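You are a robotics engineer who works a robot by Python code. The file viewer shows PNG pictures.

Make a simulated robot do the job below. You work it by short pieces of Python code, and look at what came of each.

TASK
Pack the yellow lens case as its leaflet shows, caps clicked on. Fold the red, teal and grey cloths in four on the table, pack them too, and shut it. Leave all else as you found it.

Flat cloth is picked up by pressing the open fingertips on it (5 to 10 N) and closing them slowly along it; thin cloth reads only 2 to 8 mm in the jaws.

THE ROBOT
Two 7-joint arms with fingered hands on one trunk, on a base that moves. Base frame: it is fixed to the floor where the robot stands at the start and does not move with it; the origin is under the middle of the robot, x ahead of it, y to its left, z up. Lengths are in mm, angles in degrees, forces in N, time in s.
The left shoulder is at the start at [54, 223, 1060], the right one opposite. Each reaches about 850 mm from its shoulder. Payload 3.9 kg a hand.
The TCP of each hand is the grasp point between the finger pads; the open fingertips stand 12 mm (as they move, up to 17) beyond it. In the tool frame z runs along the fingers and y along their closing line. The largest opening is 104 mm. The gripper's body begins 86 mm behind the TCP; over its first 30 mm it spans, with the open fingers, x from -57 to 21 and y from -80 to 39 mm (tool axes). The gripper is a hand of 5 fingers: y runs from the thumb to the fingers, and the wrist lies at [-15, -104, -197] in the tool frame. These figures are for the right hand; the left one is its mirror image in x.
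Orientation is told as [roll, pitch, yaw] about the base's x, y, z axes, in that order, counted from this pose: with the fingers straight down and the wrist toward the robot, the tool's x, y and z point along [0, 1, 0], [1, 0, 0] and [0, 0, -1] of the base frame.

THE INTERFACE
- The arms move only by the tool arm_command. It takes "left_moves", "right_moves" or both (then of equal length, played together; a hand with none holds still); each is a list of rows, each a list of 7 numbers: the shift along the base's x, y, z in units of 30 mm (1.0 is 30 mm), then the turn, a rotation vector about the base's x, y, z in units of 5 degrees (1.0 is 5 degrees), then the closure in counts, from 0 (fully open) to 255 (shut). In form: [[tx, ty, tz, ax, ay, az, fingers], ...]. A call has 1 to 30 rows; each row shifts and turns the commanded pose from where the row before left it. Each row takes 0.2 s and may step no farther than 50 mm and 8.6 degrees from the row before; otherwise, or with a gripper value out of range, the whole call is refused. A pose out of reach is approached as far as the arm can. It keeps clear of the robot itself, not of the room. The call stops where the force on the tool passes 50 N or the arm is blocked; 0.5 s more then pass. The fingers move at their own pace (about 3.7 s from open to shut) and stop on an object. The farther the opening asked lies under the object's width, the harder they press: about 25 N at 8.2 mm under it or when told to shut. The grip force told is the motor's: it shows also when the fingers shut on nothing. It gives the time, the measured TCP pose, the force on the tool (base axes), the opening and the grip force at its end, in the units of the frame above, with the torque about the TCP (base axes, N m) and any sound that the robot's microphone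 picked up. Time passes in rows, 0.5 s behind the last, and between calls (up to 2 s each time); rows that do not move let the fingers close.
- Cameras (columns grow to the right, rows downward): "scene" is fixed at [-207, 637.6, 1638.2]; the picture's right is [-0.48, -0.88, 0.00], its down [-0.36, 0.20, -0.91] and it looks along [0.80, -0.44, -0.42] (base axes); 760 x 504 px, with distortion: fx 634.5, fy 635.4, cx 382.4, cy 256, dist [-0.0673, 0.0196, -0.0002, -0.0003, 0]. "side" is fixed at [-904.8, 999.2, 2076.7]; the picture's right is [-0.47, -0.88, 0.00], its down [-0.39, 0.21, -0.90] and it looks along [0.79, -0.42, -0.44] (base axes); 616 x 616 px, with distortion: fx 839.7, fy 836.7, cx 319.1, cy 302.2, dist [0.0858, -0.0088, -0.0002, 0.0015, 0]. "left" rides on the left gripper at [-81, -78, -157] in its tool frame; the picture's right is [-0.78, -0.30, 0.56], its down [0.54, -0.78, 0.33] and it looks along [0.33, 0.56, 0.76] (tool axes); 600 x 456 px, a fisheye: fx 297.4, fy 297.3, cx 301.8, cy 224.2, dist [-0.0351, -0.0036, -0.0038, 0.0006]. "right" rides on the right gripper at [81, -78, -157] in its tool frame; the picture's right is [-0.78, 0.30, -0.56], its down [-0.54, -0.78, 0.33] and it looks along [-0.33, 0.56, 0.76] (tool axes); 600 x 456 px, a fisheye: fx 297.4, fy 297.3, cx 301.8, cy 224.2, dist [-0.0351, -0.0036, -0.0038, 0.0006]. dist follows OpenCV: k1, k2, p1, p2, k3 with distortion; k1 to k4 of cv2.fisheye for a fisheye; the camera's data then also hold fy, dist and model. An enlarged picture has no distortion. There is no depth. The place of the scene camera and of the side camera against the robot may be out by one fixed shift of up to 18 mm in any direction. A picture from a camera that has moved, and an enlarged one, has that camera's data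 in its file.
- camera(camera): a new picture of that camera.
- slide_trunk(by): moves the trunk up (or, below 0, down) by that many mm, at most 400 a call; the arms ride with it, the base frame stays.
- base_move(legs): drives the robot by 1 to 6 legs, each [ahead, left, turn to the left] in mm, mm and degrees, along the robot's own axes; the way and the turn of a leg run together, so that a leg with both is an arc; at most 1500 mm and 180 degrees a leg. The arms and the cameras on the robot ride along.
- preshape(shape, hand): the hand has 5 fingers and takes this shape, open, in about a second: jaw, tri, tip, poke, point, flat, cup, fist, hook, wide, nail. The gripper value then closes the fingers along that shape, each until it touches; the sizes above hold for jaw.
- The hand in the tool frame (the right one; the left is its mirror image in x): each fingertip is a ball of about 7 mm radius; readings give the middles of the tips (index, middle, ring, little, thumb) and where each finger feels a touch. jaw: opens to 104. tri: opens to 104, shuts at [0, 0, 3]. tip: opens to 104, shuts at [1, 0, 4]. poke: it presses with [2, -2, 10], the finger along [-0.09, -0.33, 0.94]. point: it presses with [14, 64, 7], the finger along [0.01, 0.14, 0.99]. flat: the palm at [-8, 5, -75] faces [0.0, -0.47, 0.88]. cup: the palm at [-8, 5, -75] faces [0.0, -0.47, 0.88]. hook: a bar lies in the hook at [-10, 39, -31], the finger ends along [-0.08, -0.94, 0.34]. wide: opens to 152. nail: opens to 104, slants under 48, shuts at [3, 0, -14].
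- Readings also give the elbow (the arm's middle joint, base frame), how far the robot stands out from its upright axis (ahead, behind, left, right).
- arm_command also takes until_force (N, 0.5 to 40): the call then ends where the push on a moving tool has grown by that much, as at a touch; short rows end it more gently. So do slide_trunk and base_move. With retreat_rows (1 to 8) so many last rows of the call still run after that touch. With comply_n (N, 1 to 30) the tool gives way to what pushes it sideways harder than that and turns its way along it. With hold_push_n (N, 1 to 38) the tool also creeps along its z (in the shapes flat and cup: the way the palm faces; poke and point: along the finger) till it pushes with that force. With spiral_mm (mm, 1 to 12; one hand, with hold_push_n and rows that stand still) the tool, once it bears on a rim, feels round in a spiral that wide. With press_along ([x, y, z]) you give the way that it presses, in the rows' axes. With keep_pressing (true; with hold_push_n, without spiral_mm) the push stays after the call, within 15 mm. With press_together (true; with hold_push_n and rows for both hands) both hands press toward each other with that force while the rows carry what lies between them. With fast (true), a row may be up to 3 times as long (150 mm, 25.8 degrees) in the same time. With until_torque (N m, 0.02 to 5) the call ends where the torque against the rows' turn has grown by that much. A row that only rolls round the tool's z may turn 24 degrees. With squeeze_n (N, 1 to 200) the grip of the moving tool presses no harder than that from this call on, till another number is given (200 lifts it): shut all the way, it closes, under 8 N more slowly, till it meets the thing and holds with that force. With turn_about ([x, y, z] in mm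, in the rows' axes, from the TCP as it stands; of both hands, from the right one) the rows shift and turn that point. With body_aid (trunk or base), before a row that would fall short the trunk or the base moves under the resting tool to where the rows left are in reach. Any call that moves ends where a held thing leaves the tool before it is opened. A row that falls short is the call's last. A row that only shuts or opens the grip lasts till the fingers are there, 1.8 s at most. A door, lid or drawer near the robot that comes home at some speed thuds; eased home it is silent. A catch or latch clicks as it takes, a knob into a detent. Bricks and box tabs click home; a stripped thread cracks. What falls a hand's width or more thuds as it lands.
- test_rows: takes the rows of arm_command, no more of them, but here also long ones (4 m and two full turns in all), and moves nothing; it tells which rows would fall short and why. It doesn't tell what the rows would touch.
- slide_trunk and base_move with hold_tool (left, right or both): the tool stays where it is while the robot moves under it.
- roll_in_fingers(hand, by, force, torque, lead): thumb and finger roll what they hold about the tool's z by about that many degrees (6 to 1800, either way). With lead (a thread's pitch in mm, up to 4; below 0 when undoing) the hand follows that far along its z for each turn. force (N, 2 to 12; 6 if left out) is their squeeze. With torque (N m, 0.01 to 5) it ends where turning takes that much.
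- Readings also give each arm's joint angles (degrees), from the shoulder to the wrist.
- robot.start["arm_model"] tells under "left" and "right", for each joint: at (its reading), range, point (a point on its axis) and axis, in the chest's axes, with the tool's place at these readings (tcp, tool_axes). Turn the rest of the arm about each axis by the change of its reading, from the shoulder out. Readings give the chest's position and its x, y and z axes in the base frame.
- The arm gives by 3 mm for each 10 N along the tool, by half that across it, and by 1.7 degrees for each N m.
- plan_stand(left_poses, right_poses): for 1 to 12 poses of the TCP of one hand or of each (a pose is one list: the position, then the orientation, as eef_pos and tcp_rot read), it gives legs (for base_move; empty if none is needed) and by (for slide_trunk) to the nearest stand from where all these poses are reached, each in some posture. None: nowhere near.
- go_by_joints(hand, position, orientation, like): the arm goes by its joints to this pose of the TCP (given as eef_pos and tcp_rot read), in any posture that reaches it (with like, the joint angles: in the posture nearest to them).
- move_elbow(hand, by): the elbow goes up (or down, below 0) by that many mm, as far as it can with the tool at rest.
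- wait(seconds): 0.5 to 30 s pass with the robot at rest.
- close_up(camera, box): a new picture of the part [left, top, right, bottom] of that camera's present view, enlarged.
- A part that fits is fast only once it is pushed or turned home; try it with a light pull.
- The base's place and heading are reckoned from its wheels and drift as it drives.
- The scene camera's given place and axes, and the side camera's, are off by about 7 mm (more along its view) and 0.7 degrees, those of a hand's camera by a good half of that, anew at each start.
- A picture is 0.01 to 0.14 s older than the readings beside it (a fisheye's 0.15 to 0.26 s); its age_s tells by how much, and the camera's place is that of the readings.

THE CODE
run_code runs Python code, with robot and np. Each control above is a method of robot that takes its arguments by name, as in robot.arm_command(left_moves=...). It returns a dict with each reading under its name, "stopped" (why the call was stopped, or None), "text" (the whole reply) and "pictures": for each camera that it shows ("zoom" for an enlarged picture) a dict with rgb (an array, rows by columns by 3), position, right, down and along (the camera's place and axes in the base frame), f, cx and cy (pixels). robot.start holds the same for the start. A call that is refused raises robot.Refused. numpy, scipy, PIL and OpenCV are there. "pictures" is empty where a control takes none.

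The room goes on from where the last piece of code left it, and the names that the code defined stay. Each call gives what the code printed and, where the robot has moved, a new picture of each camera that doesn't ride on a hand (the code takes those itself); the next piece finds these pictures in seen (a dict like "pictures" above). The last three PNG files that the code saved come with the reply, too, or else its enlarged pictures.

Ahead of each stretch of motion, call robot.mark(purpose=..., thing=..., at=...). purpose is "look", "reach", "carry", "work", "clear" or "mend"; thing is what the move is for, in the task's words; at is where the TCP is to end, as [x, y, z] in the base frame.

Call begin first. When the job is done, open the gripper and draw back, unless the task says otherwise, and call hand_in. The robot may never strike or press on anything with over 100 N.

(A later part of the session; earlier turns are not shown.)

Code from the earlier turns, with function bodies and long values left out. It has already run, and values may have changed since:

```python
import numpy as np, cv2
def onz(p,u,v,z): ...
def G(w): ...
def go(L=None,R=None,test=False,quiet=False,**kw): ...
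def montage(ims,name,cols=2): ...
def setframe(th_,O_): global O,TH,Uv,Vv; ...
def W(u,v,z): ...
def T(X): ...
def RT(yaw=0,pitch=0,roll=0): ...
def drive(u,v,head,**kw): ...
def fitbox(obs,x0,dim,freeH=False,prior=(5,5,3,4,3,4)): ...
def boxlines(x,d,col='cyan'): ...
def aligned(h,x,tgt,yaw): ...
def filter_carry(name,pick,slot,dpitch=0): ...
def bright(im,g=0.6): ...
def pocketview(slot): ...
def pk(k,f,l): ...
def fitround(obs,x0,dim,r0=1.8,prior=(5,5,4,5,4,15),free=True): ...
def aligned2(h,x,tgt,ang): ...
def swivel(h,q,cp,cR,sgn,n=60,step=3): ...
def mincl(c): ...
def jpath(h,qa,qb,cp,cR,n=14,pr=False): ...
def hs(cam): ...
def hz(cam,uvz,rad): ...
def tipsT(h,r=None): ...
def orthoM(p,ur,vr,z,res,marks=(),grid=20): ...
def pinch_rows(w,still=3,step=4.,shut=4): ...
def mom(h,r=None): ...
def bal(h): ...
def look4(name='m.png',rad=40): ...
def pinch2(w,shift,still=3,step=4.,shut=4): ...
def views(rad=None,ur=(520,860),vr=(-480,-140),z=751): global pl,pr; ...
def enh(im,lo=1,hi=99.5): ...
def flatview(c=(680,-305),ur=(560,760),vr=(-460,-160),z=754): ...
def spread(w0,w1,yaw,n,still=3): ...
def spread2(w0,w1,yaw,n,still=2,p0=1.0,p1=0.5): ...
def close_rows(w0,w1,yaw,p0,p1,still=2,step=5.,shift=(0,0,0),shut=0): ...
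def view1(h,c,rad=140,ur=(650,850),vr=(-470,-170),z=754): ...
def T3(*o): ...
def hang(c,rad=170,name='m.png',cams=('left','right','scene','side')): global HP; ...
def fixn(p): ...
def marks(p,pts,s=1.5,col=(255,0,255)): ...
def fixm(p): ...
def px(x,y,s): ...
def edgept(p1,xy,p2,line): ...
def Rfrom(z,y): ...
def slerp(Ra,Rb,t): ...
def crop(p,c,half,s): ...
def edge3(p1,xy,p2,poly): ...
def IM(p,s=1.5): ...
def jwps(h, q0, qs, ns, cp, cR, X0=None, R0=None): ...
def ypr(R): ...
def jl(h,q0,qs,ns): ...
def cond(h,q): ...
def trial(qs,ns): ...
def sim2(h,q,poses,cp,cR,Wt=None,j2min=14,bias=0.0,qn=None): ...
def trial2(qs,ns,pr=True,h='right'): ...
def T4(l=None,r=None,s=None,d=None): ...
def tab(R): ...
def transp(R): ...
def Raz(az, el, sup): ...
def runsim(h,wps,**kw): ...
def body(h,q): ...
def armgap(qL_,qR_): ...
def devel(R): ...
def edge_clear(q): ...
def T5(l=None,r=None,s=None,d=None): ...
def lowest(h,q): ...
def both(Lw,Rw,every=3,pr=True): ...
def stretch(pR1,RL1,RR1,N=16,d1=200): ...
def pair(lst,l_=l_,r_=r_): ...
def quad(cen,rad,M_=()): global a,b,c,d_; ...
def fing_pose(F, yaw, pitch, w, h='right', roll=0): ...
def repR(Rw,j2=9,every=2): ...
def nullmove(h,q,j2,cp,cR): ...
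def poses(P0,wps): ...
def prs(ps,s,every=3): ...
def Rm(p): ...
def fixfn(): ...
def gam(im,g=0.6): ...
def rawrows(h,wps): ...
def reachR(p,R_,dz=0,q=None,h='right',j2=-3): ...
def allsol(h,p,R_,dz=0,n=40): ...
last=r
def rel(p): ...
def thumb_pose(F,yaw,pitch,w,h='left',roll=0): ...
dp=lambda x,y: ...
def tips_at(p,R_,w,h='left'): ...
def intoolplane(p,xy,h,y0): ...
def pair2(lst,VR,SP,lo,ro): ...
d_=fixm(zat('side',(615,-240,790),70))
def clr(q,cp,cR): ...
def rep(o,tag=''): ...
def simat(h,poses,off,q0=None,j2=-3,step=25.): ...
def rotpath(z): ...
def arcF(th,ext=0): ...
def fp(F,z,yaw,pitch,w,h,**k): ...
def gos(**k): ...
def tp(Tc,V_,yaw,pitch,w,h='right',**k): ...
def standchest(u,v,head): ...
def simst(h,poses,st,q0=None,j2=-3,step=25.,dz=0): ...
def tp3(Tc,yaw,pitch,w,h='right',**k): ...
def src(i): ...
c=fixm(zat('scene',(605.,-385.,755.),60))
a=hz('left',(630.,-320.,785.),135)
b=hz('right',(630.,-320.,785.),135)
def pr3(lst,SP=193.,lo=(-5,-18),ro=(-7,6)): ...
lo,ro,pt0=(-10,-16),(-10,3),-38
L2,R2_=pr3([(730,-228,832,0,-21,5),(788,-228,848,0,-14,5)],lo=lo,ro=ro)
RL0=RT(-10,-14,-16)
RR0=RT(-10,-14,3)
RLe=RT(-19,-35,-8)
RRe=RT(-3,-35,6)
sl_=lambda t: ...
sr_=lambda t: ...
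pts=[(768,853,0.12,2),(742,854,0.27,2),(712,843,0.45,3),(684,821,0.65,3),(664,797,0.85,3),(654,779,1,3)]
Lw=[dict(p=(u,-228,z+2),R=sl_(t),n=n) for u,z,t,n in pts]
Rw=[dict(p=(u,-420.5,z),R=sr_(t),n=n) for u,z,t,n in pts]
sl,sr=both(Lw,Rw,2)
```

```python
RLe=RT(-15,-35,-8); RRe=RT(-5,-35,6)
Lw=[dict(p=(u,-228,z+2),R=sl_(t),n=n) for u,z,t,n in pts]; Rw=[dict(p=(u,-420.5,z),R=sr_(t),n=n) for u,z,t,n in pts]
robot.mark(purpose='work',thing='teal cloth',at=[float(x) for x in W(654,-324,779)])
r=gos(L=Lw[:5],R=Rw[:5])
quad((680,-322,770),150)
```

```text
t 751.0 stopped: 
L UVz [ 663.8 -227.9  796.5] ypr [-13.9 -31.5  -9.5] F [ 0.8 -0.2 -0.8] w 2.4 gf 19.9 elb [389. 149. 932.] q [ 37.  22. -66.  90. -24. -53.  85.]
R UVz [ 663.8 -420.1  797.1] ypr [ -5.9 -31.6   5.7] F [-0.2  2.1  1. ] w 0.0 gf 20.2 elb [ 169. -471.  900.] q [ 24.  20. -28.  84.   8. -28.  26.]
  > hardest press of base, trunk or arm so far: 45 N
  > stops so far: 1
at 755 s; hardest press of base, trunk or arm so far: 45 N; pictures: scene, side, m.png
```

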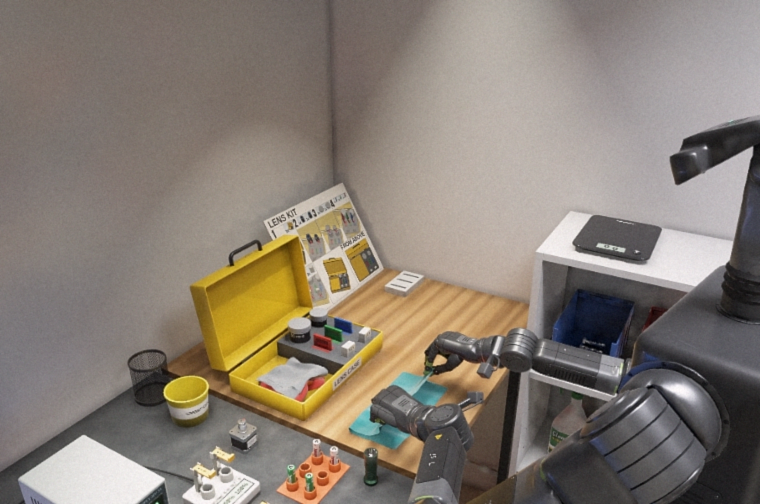

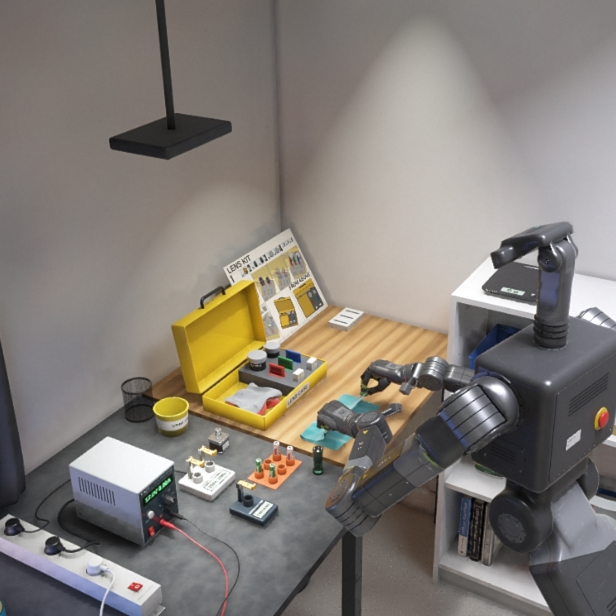

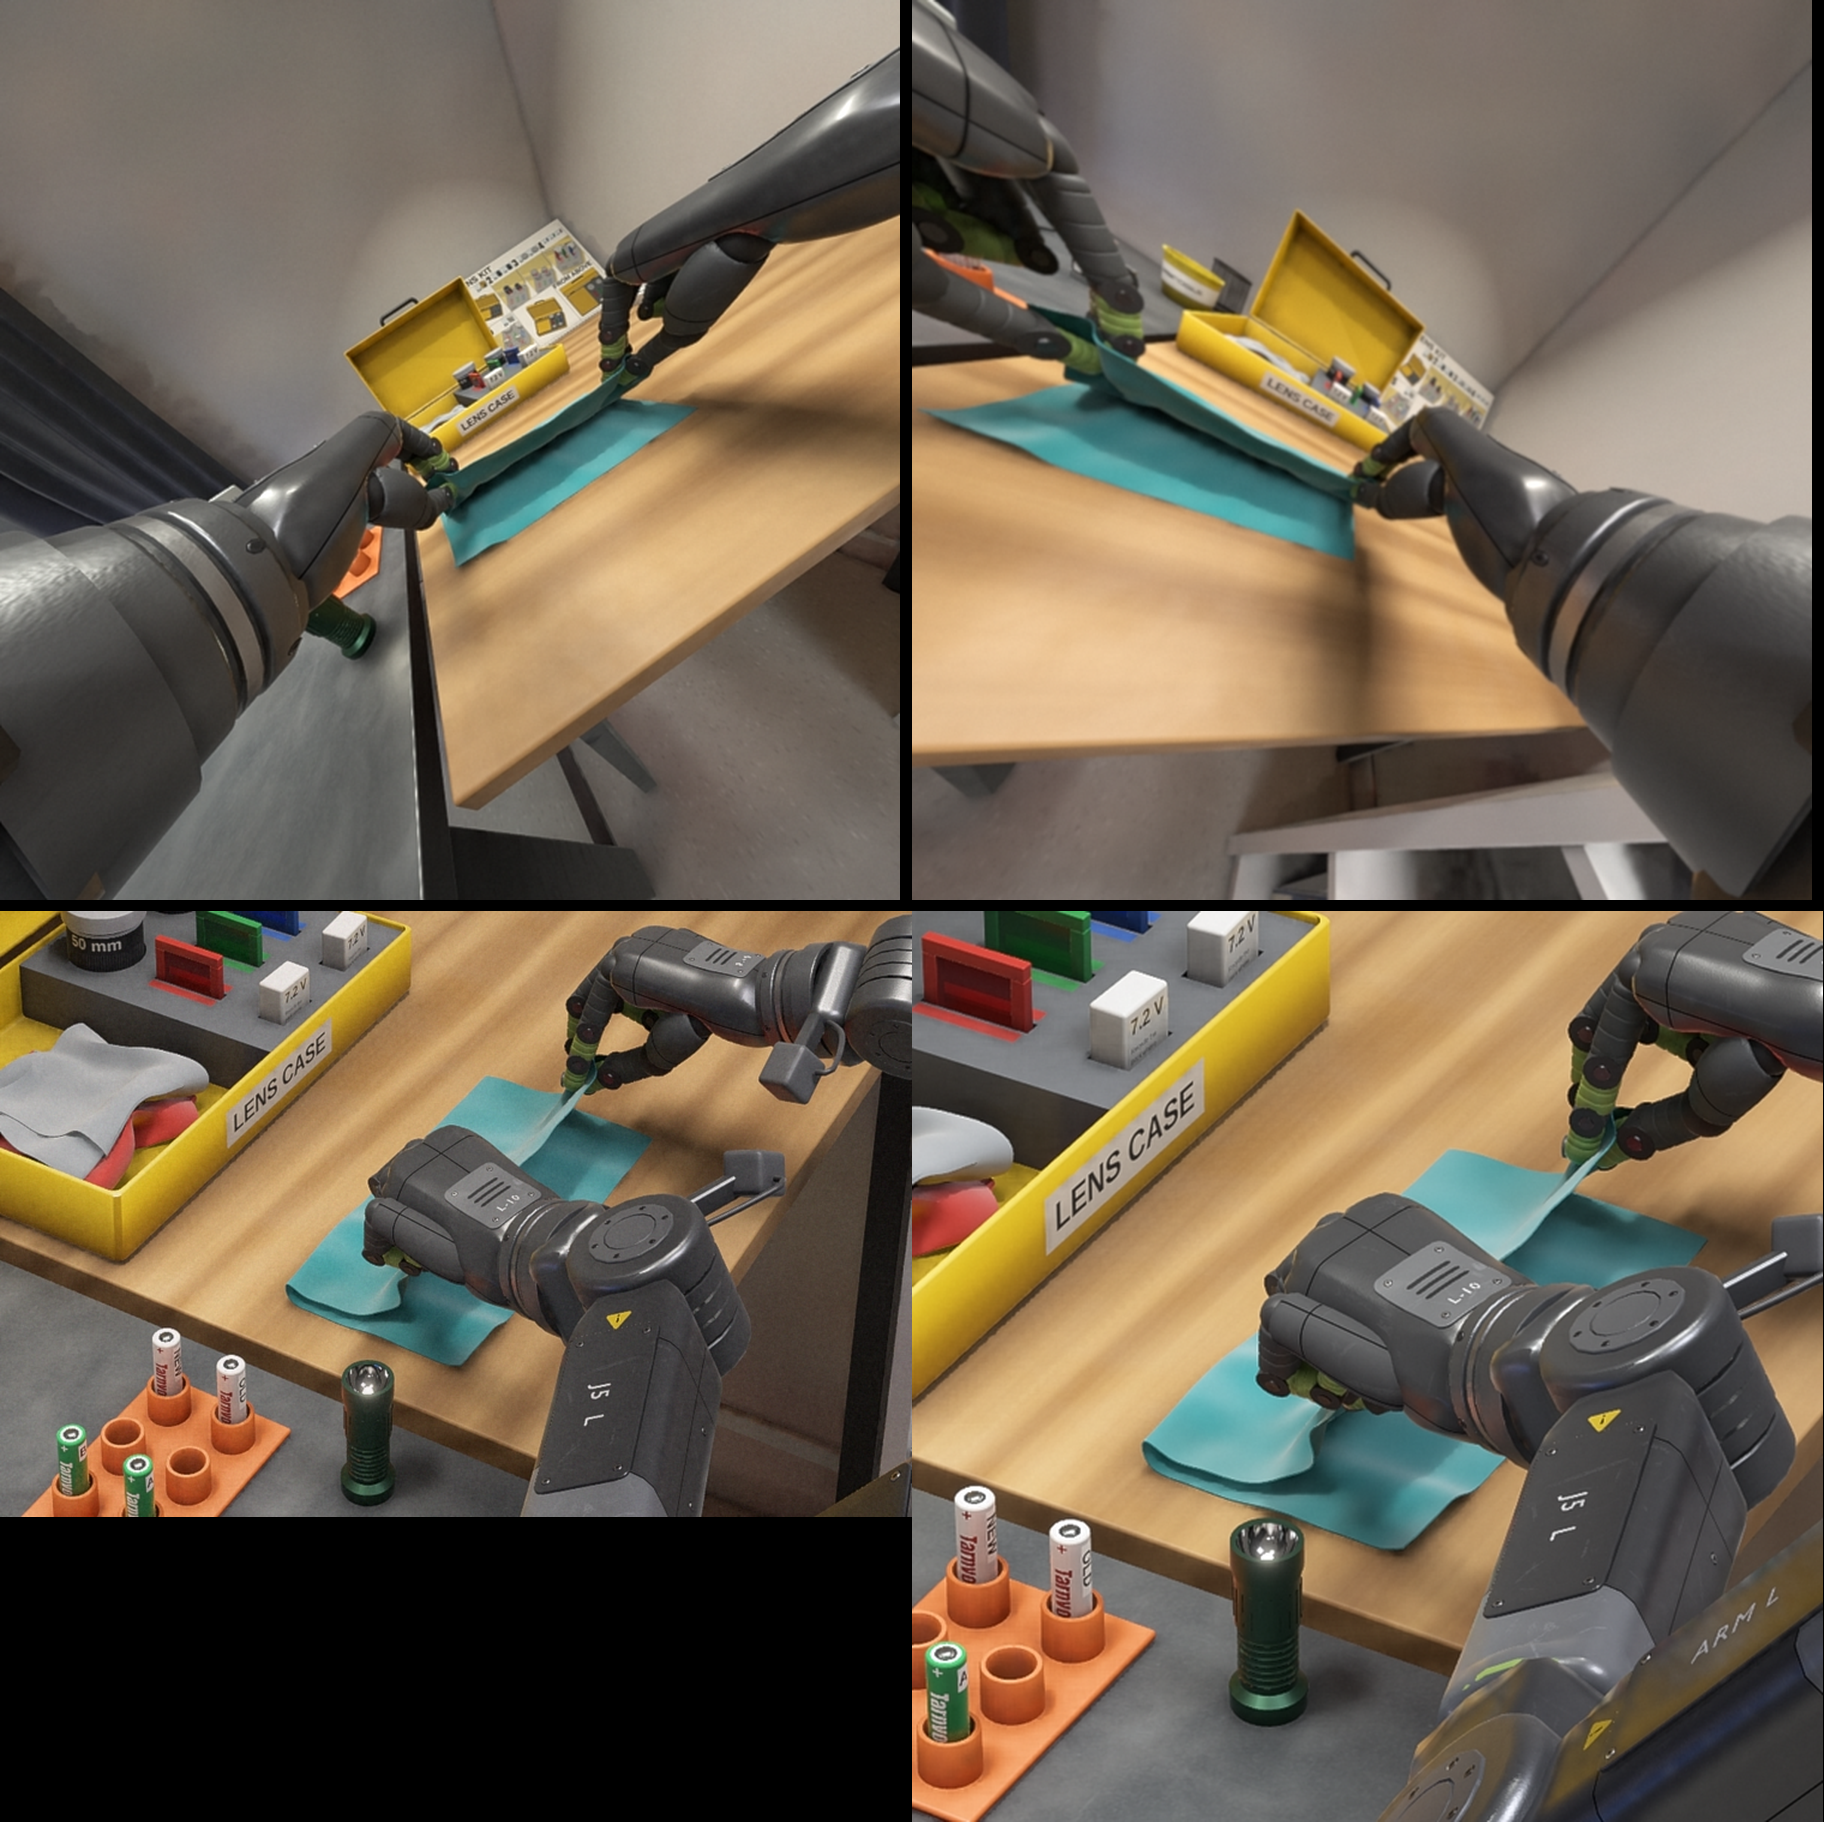

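```python
for nm,(x,y),z in [('spineL',(286,1290),756),('spineR',(484,1078),758),('cornL',(460,1365),751),('cornR',(651,1139),751)]:
    print(nm,np.round(T(onz(c,*px(x,y-912,1.2),z)),0))
for nm,(x,y),z in [('spineL',(1142,1447),756),('spineR',(1450,1151),758),('cornL',(1403,1550),751),('cornR',(1706,1241),751)]:
    print(nm,np.round(T(onz(d_,*px(x-912,y-912,1.48),z)),0))
```

```text
spineL [ 736. -199.  756.]
spineR [ 739. -433.  758.]
cornL [ 626. -203.  751.]
cornR [ 624. -440.  751.]
spineL [ 738. -199.  756.]
spineR [ 738. -433.  758.]
cornL [ 625. -201.  751.]
cornR [ 624. -439.  751.]
at 755 s; hardest press of base, trunk or arm so far: 45 N; pictures: none, as the robot has not moved
```

```python
robot.mark(purpose='work',thing='teal cloth',at=[float(x) for x in W(655,-324,778)])
r=gos(L=[dict(p=(655,-227,780),R=RLe,n=3)],R=[dict(p=(655,-419.5,778),R=RRe,n=3)])
Lw=[dict(n=2,g=G(18)),dict(p=(634,-224,796),g=G(22),n=3),dict(p=(600,-222,832),R=RT(-35,-22,-3),g=G(32),n=4),dict(p=(580,-222,840),R=RT(-58,-8,0),g=G(32),n=4)]
Rw=[dict(n=2,g=G(18)),dict(p=(634,-419,794),g=G(22),n=3),dict(p=(590,-410,825),R=RT(-8,-24,2),g=G(32),n=4),dict(p=(548,-392,830),R=RT(-10,-14,0),g=G(32),n=4)]
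_=both(Lw,Rw,2)
robot.mark(purpose='clear',thing='teal cloth',at=[float(x) for x in W(564,-307,835)])
r=gos(L=Lw,R=Rw)
quad((680,-320,758),150)
montage([orthoM(p_,(590,790),(-480,-160),755,0.4) for p_ in (a,b,c,d_)],'o.png')
```

```text
t 756.6 stopped: 
L UVz [ 654.2 -227.   778.2] ypr [-14.7 -34.7  -8.2] F [ 0.6  0.6 -0.8] w 2.4 gf 19.4 elb [374. 147. 920.] q [ 34.  21. -66.  88. -34. -52.  89.]
R UVz [ 654.1 -419.   778.7] ypr [ -5.1 -34.6   6. ] F [-1.3  0.4 -0.9] w 0.0 gf 19.6 elb [ 153. -466.  892.] q [ 20.  20. -27.  82.   6. -21.  26.]
  > hardest press of base, trunk or arm so far: 45 N
  > stops so far: 1
1 L [ 655 -227  780] [ 34  21 -66  88 -34 -51  89] R [ 655 -420  778] [ 21  20 -27  81   6 -20  26] elbR [ 154 -466  892] d 193 57 shelf 109 err 0.00 0.00
3 L [ 641 -225  791] [ 33  22 -66  92 -33 -54  87] R [ 641 -419  789] [ 19  21 -26  87   6 -22  26] elbR [ 140 -470  890] d 194 59 shelf 105 err 0.00 0.00
5 L [ 626 -224  805] [ 36  25 -68  98 -24 -55  81] R [ 623 -417  802] [ 17  22 -25  94   5 -30  27] elbR [ 129 -472  888] d 193 63 shelf 103 err 0.00 0.00
7 L [ 609 -222  823] [ 42  30 -71 104  -6 -54  70] R [ 601 -412  817] [ 16  22 -24 101   4 -44  28] elbR [ 126 -472  888] d 190 67 shelf 103 err 0.00 0.00
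9 L [ 595 -222  834] [ 51  33 -75 106  12 -51  58] R [ 580 -406  826] [ 16  22 -25 107   3 -55  28] elbR [ 126 -471  887] d 184 70 shelf 104 err 0.00 0.00
11 L [ 585 -222  838] [ 60  34 -81 104  31 -47  44] R [ 559 -397  829] [ 16  21 -25 111   3 -65  28] elbR [ 128 -468  886] d 177 70 shelf 107 err 0.00 0.00
12 L [ 580 -222  840] [ 64  34 -84 102  42 -46  35] R [ 548 -392  830] [ 16  21 -26 113   3 -69  29] elbR [ 130 -466  886] d 173 70 shelf 109 err 0.00 0.00
t 761.3 stopped: 
L UVz [ 579.3 -222.   838.3] ypr [-57.8  -7.5  -0.1] F [ 1.3  0.8 -0.2] w 31.1 gf 0.1 elb [ 468.  192. 1052.] q [ 64.  34. -84. 102.  42. -47.  36.]
R UVz [ 547.8 -391.7  830.5] ypr [-10.2 -14.2  -0.1] F [-0.   0.4  0.8] w 31.1 gf 0.0 elb [ 129. -464.  885.] q [ 16.  21. -25. 114.   3. -70.  28.]
  > hardest press of base, trunk or arm so far: 45 N
  > stops so far: 1
at 761 s; hardest press of base, trunk or arm so far: 45 N; pictures: scene, side, m.png, o.png
```

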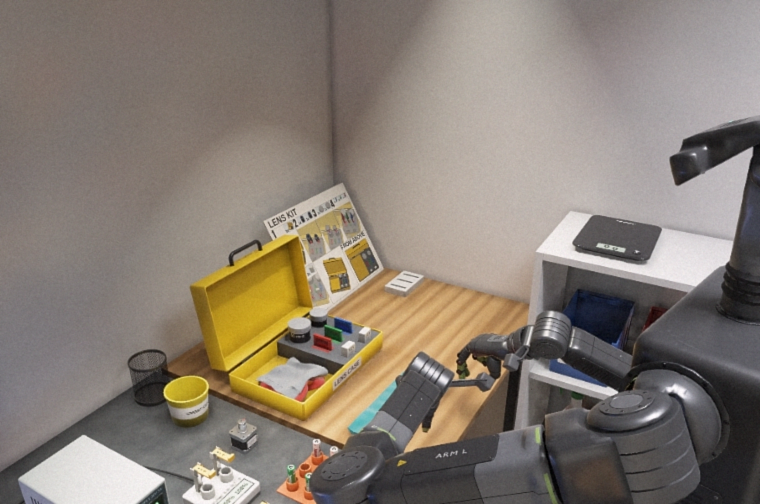

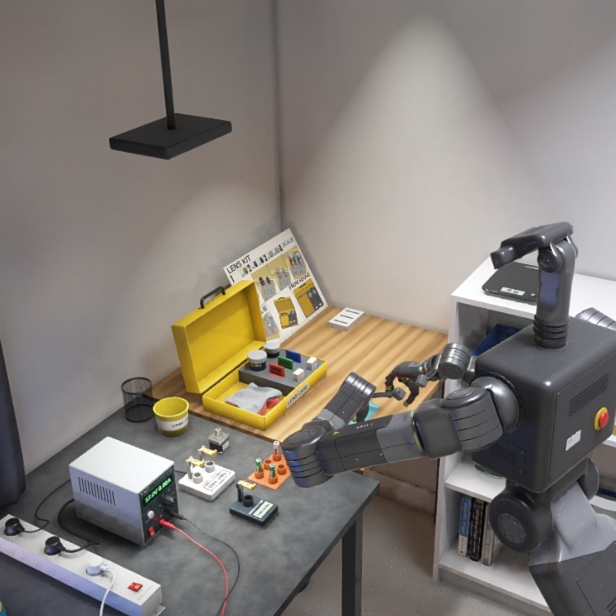

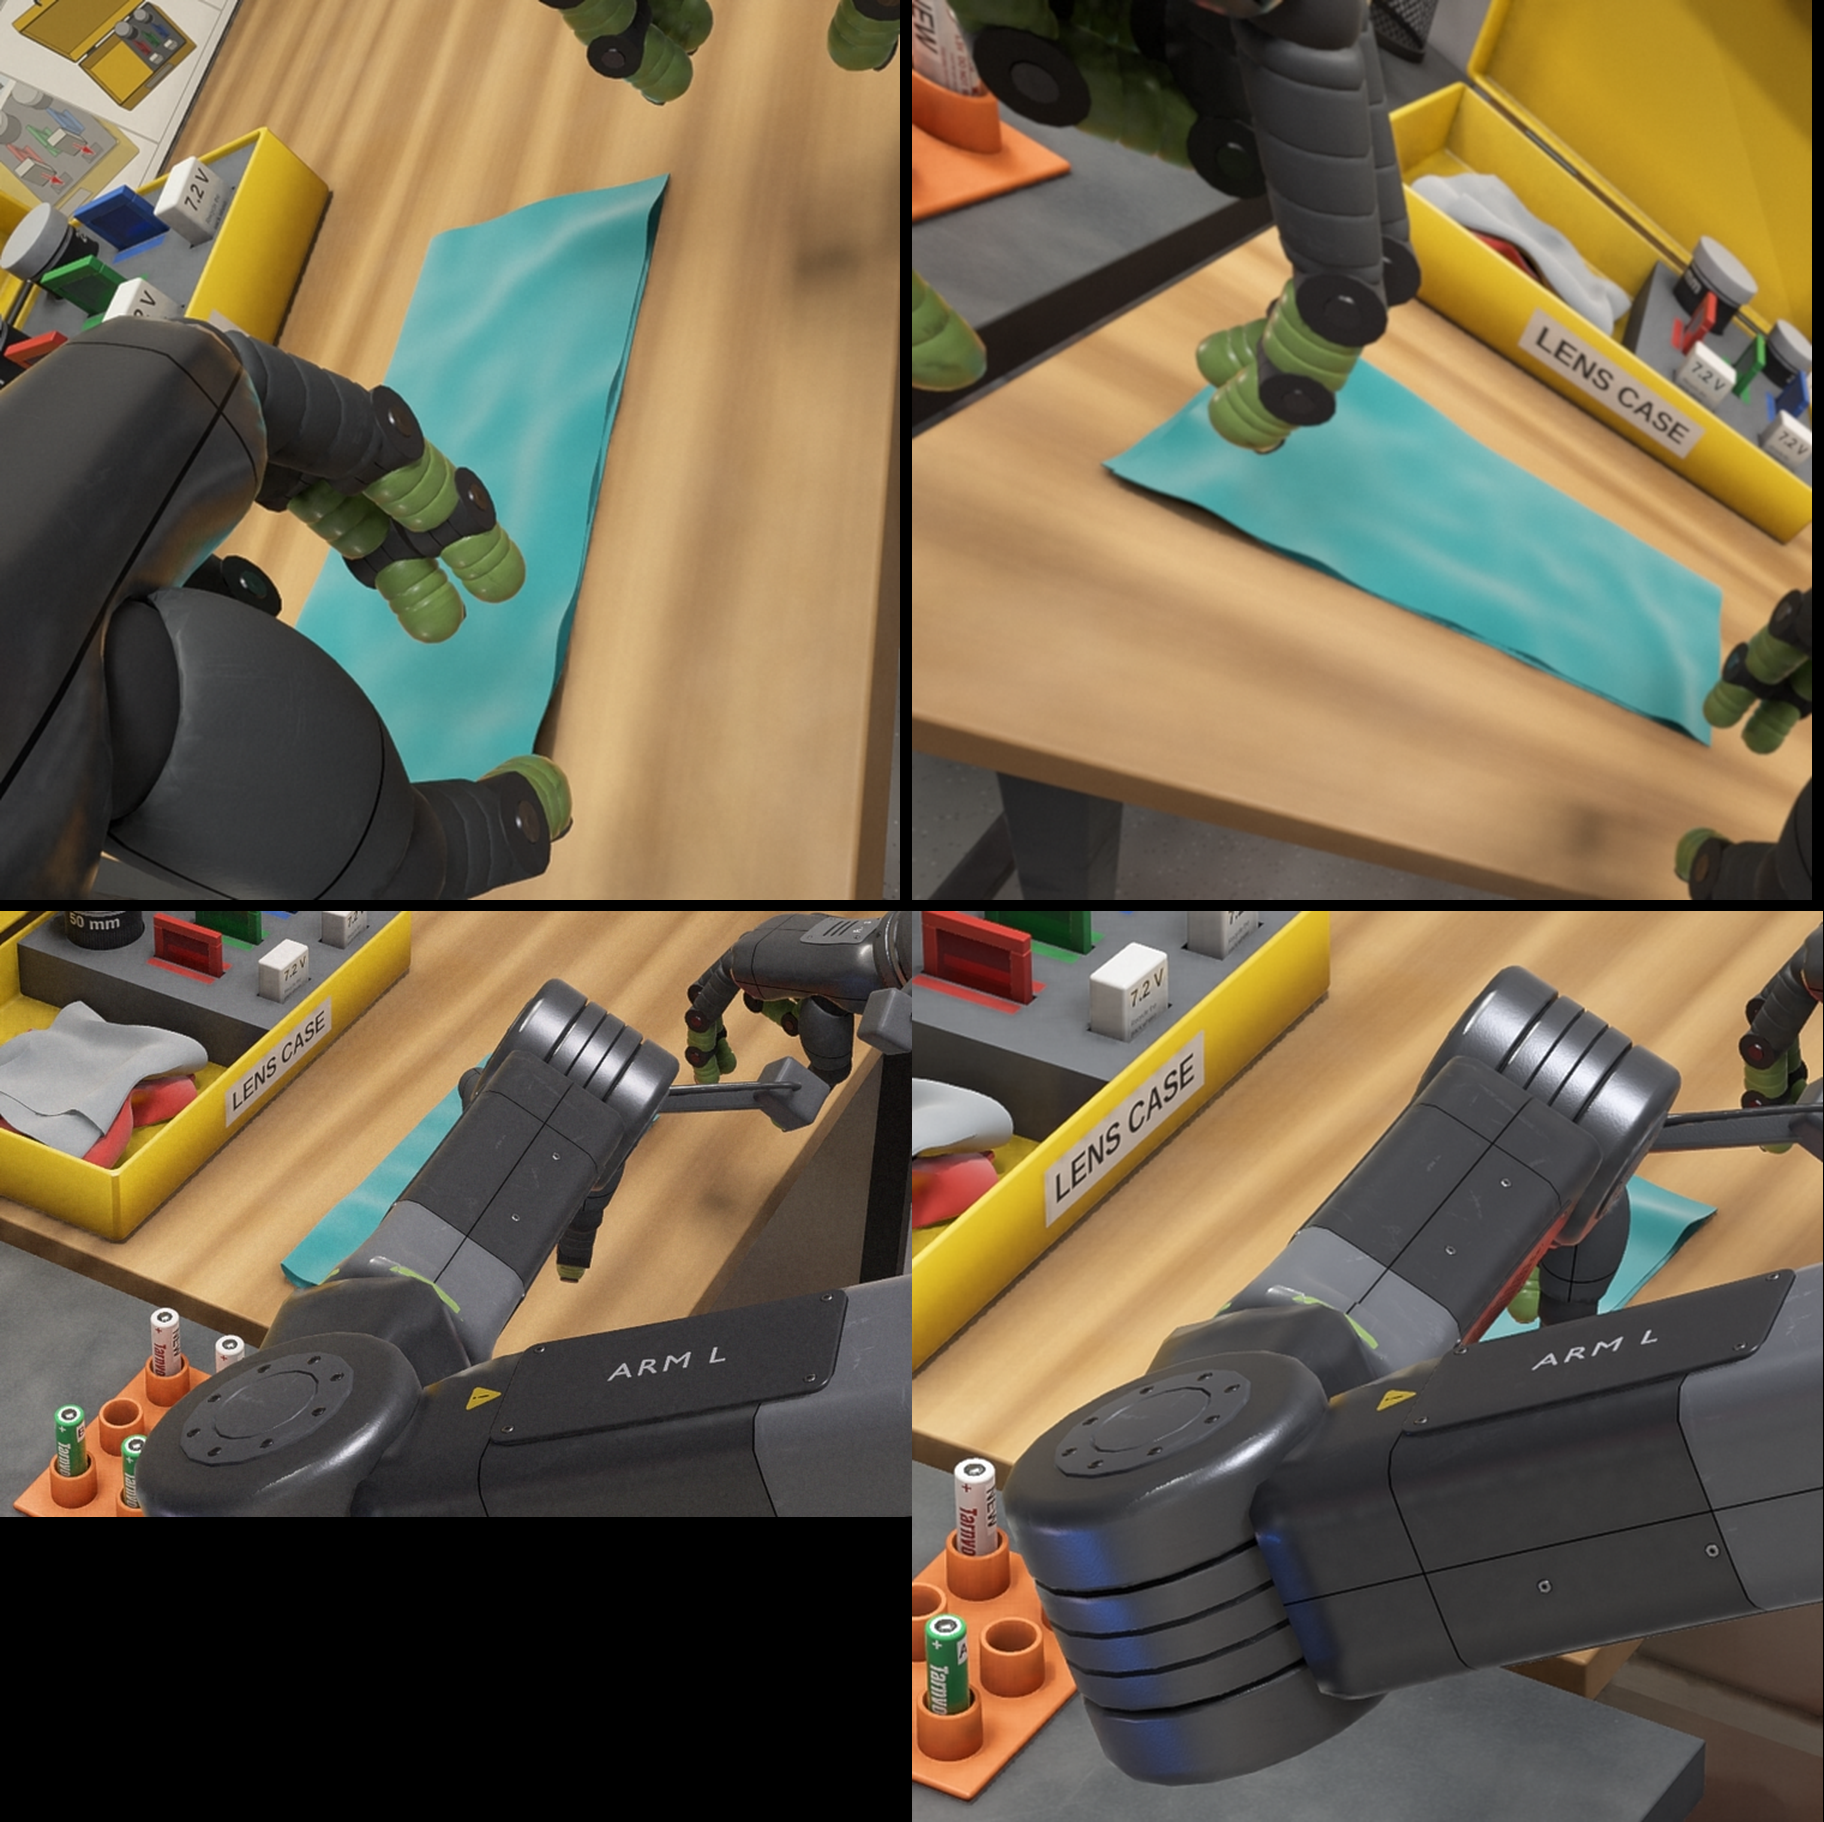

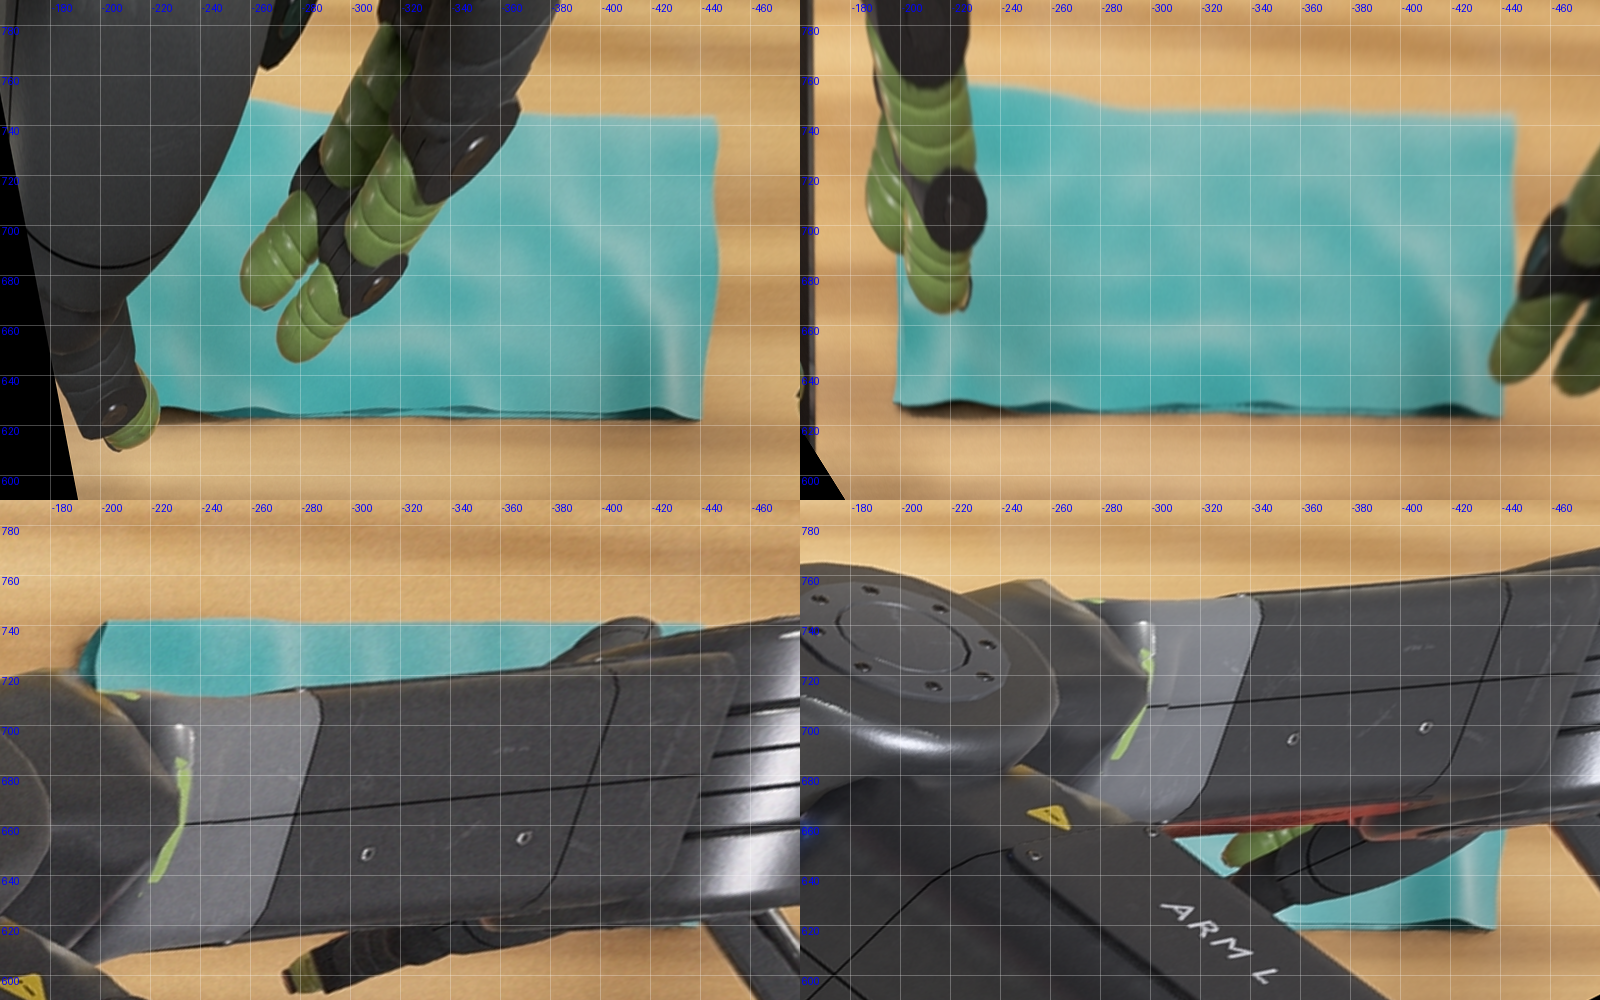

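```python
robot.mark(purpose='reach',thing='teal cloth',at=[float(x) for x in W(634,-418,830)])
r=drive(197,-142,-15)
x,y,hd=last['robot x, y, heading']; print(T([x,y,0]),hd-TH)
PL0=np.array([652.,-268.]); PR0=np.array([652.,-405.])
def rigid(th,PL):
    v=PR0-PL0; c_,s_=np.cos(np.radians(th)),np.sin(np.radians(th))
    return np.array(PL)+np.array([c_*v[0]+s_*v[1],-s_*v[0]+c_*v[1]])
for Vf in (-315,-340):
    Lw=[fp(PL0,790,-76,6,32,'left',n=5),fp(PL0,767,-78,8,32,'left',n=3)]
    Rw=[fp(PR0,790,-10,4,32,'right',n=5),fp(PR0,767,-10,8,32,'right',n=3)]
    Ls=[];Rs=[]
    for k,th in enumerate((18,36,54,72,90)):
        t=(k+1)/5; PL=PL0+(np.array([679.,Vf])-PL0)*t
        Ls.append(fp(PL,767,-78-26*t,8,32,'left',n=3)); Rs.append(fp(rigid(th,PL),767,-10-8*t,8,32,'right',n=3))
    _=both(Lw+Ls,Rw+Rs,4)
    t=go(L=Lw+Ls,R=Rw+Rs,test=True)
```

```text
t 763.1 stopped: 
L UVz [ 661.6 -251.9  838.7] ypr [-58.2  -7.5  -0.1] F [1.3 1.  0.1] w 31.1 gf 0.0 elb [ 554.  164. 1052.] q [ 64.  34. -84. 103.  42. -47.  36.]
R UVz [ 628.8 -421.2  831.2] ypr [-10.6 -13.8  -0.1] F [-0.2  0.5  0.8] w 31.1 gf 0.3 elb [ 211. -491.  885.] q [ 16.  21. -25. 113.   3. -70.  28.]
  > hardest press of base, trunk or arm so far: 45 N
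  > stops so far: 1
base [ 187.  -138.8] -15.099999999999998
[ 187.  -138.8    0. ] -15.099999999999998
3 L [ 648 -248  805] [ 70  29 -91  93  63 -46  12] R [ 630 -403  803] [ 23  17 -28 104  10 -82  26] elbR [ 254 -478  892] d 156 61 shelf 97 err 0.00 0.00
7 L [ 645 -247  774] [ 70  25 -94  86  70 -47   1] R [ 631 -399  774] [ 26  14 -28  96  13 -84  24] elbR [ 272 -471  896] d 153 54 shelf 104 err 0.00 0.00
11 L [ 655 -259  774] [ 70  22 -93  80  78 -47 -13] R [ 583 -397  774] [ 19  17 -28 107  11 -87  28] elbR [ 231 -477  884] d 156 55 shelf 98 err 0.00 0.00
15 L [ 665 -271  774] [ 70  19 -91  73  85 -49 -26] R [ 545 -376  774] [ 13  17 -29 114   6 -90  32] elbR [ 202 -469  874] d 159 59 shelf 106 err 0.00 0.00
19 L [ 675 -283  774] [ 70  15 -89  65  91 -53 -40] R [ 523 -339  774] [ 10  14 -33 118   0 -94  37] elbR [ 191 -447  866] d 162 70 shelf 128 err 0.00 0.00
22 L [ 682 -293  774] [ 70  11 -88  58  95 -56 -50] R [ 522 -306  774] [ 10  10 -37 117  -6 -96  40] elbR [ 198 -423  862] d 161 79 shelf 152 err 0.00 0.00
23 rows: every row is in reach
left fingertips at the last pose, as now bent (base frame): [[737.0, 76.0, 767.0], [754.0, 82.0, 767.0], [762.0, 107.0, 829.0], [773.0, 112.0, 835.0], [731.0, 123.0, 774.0]]
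right fingertips at the last pose, as now bent (base frame): [[628.0, 19.0, 767.0], [632.0, 1.0, 767.0], [616.0, -19.0, 830.0], [618.0, -30.0, 836.0], [585.0, -2.0, 774.0]]
3 L [ 648 -248  805] [ 70  29 -91  93  63 -46  12] R [ 630 -403  803] [ 23  17 -28 104  10 -82  26] elbR [ 254 -478  892] d 156 61 shelf 97 err 0.00 0.00
7 L [ 645 -247  774] [ 70  25 -94  86  70 -47   1] R [ 631 -399  774] [ 26  14 -28  96  13 -84  24] elbR [ 272 -471  896] d 153 54 shelf 104 err 0.00 0.00
11 L [ 655 -265  774] [ 70  21 -93  79  78 -47 -13] R [ 583 -404  774] [ 19  18 -27 106  12 -87  27] elbR [ 230 -480  885] d 156 55 shelf 95 err 0.00 0.00
15 L [ 665 -284  774] [ 70  17 -91  71  85 -50 -26] R [ 545 -389  774] [ 13  19 -28 114   8 -90  31] elbR [ 199 -476  877] d 159 59 shelf 99 err 0.00 0.00
19 L [ 675 -303  774] [ 70  11 -89  61  91 -53 -40] R [ 523 -359  774] [ 10  17 -31 119   2 -93  36] elbR [ 186 -459  869] d 162 70 shelf 116 err 0.00 0.00
22 L [ 682 -318  774] [ 70   6 -87  52  95 -57 -51] R [ 522 -331  774] [ 10  13 -34 118  -3 -95  38] elbR [ 192 -439  864] d 161 79 shelf 136 err 0.00 0.00
23 rows: every row is in reach
left fingertips at the last pose, as now bent (base frame): [[750.0, 55.0, 767.0], [767.0, 61.0, 767.0], [776.0, 86.0, 829.0], [787.0, 91.0, 835.0], [744.0, 102.0, 774.0]]
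right fingertips at the last pose, as now bent (base frame): [[642.0, -2.0, 767.0], [646.0, -20.0, 767.0], [629.0, -40.0, 830.0], [632.0, -51.0, 836.0], [599.0, -23.0, 774.0]]
at 763 s; hardest press of base, trunk or arm so far: 45 N; pictures: scene, side
```

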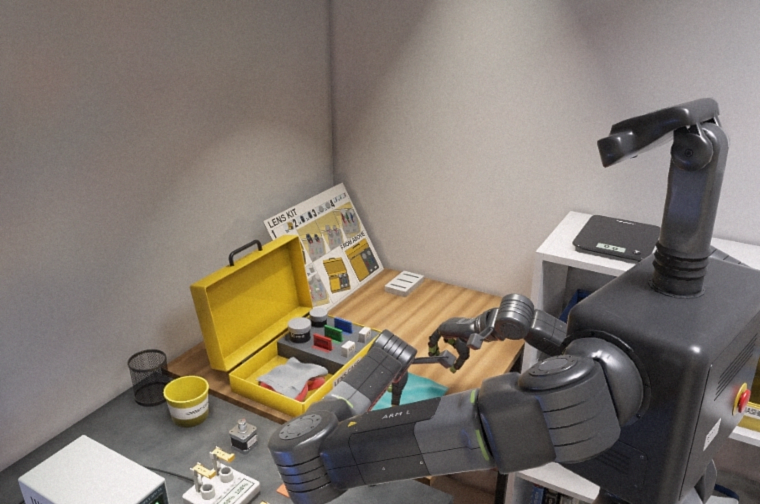

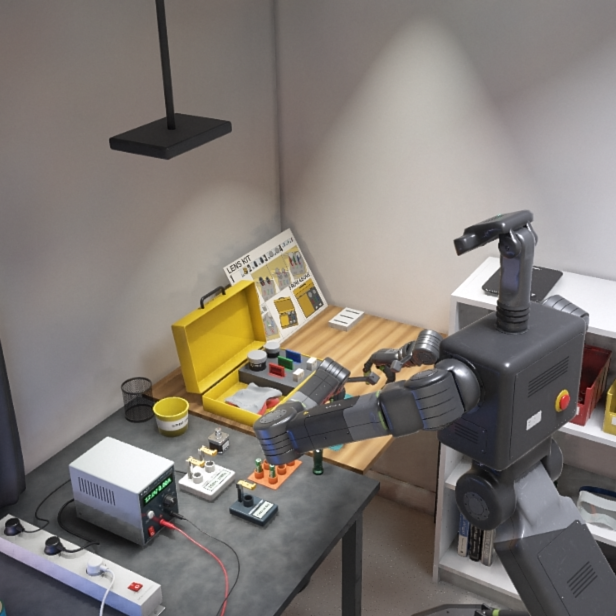

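```python
quad((680,-320,758),150)
montage([orthoM(p_,(590,790),(-480,-160),755,0.4) for p_ in (a,b)],'o.png')
```

```text
at 763 s; hardest press of base, trunk or arm so far: 45 N; pictures: m.png, o.png
```

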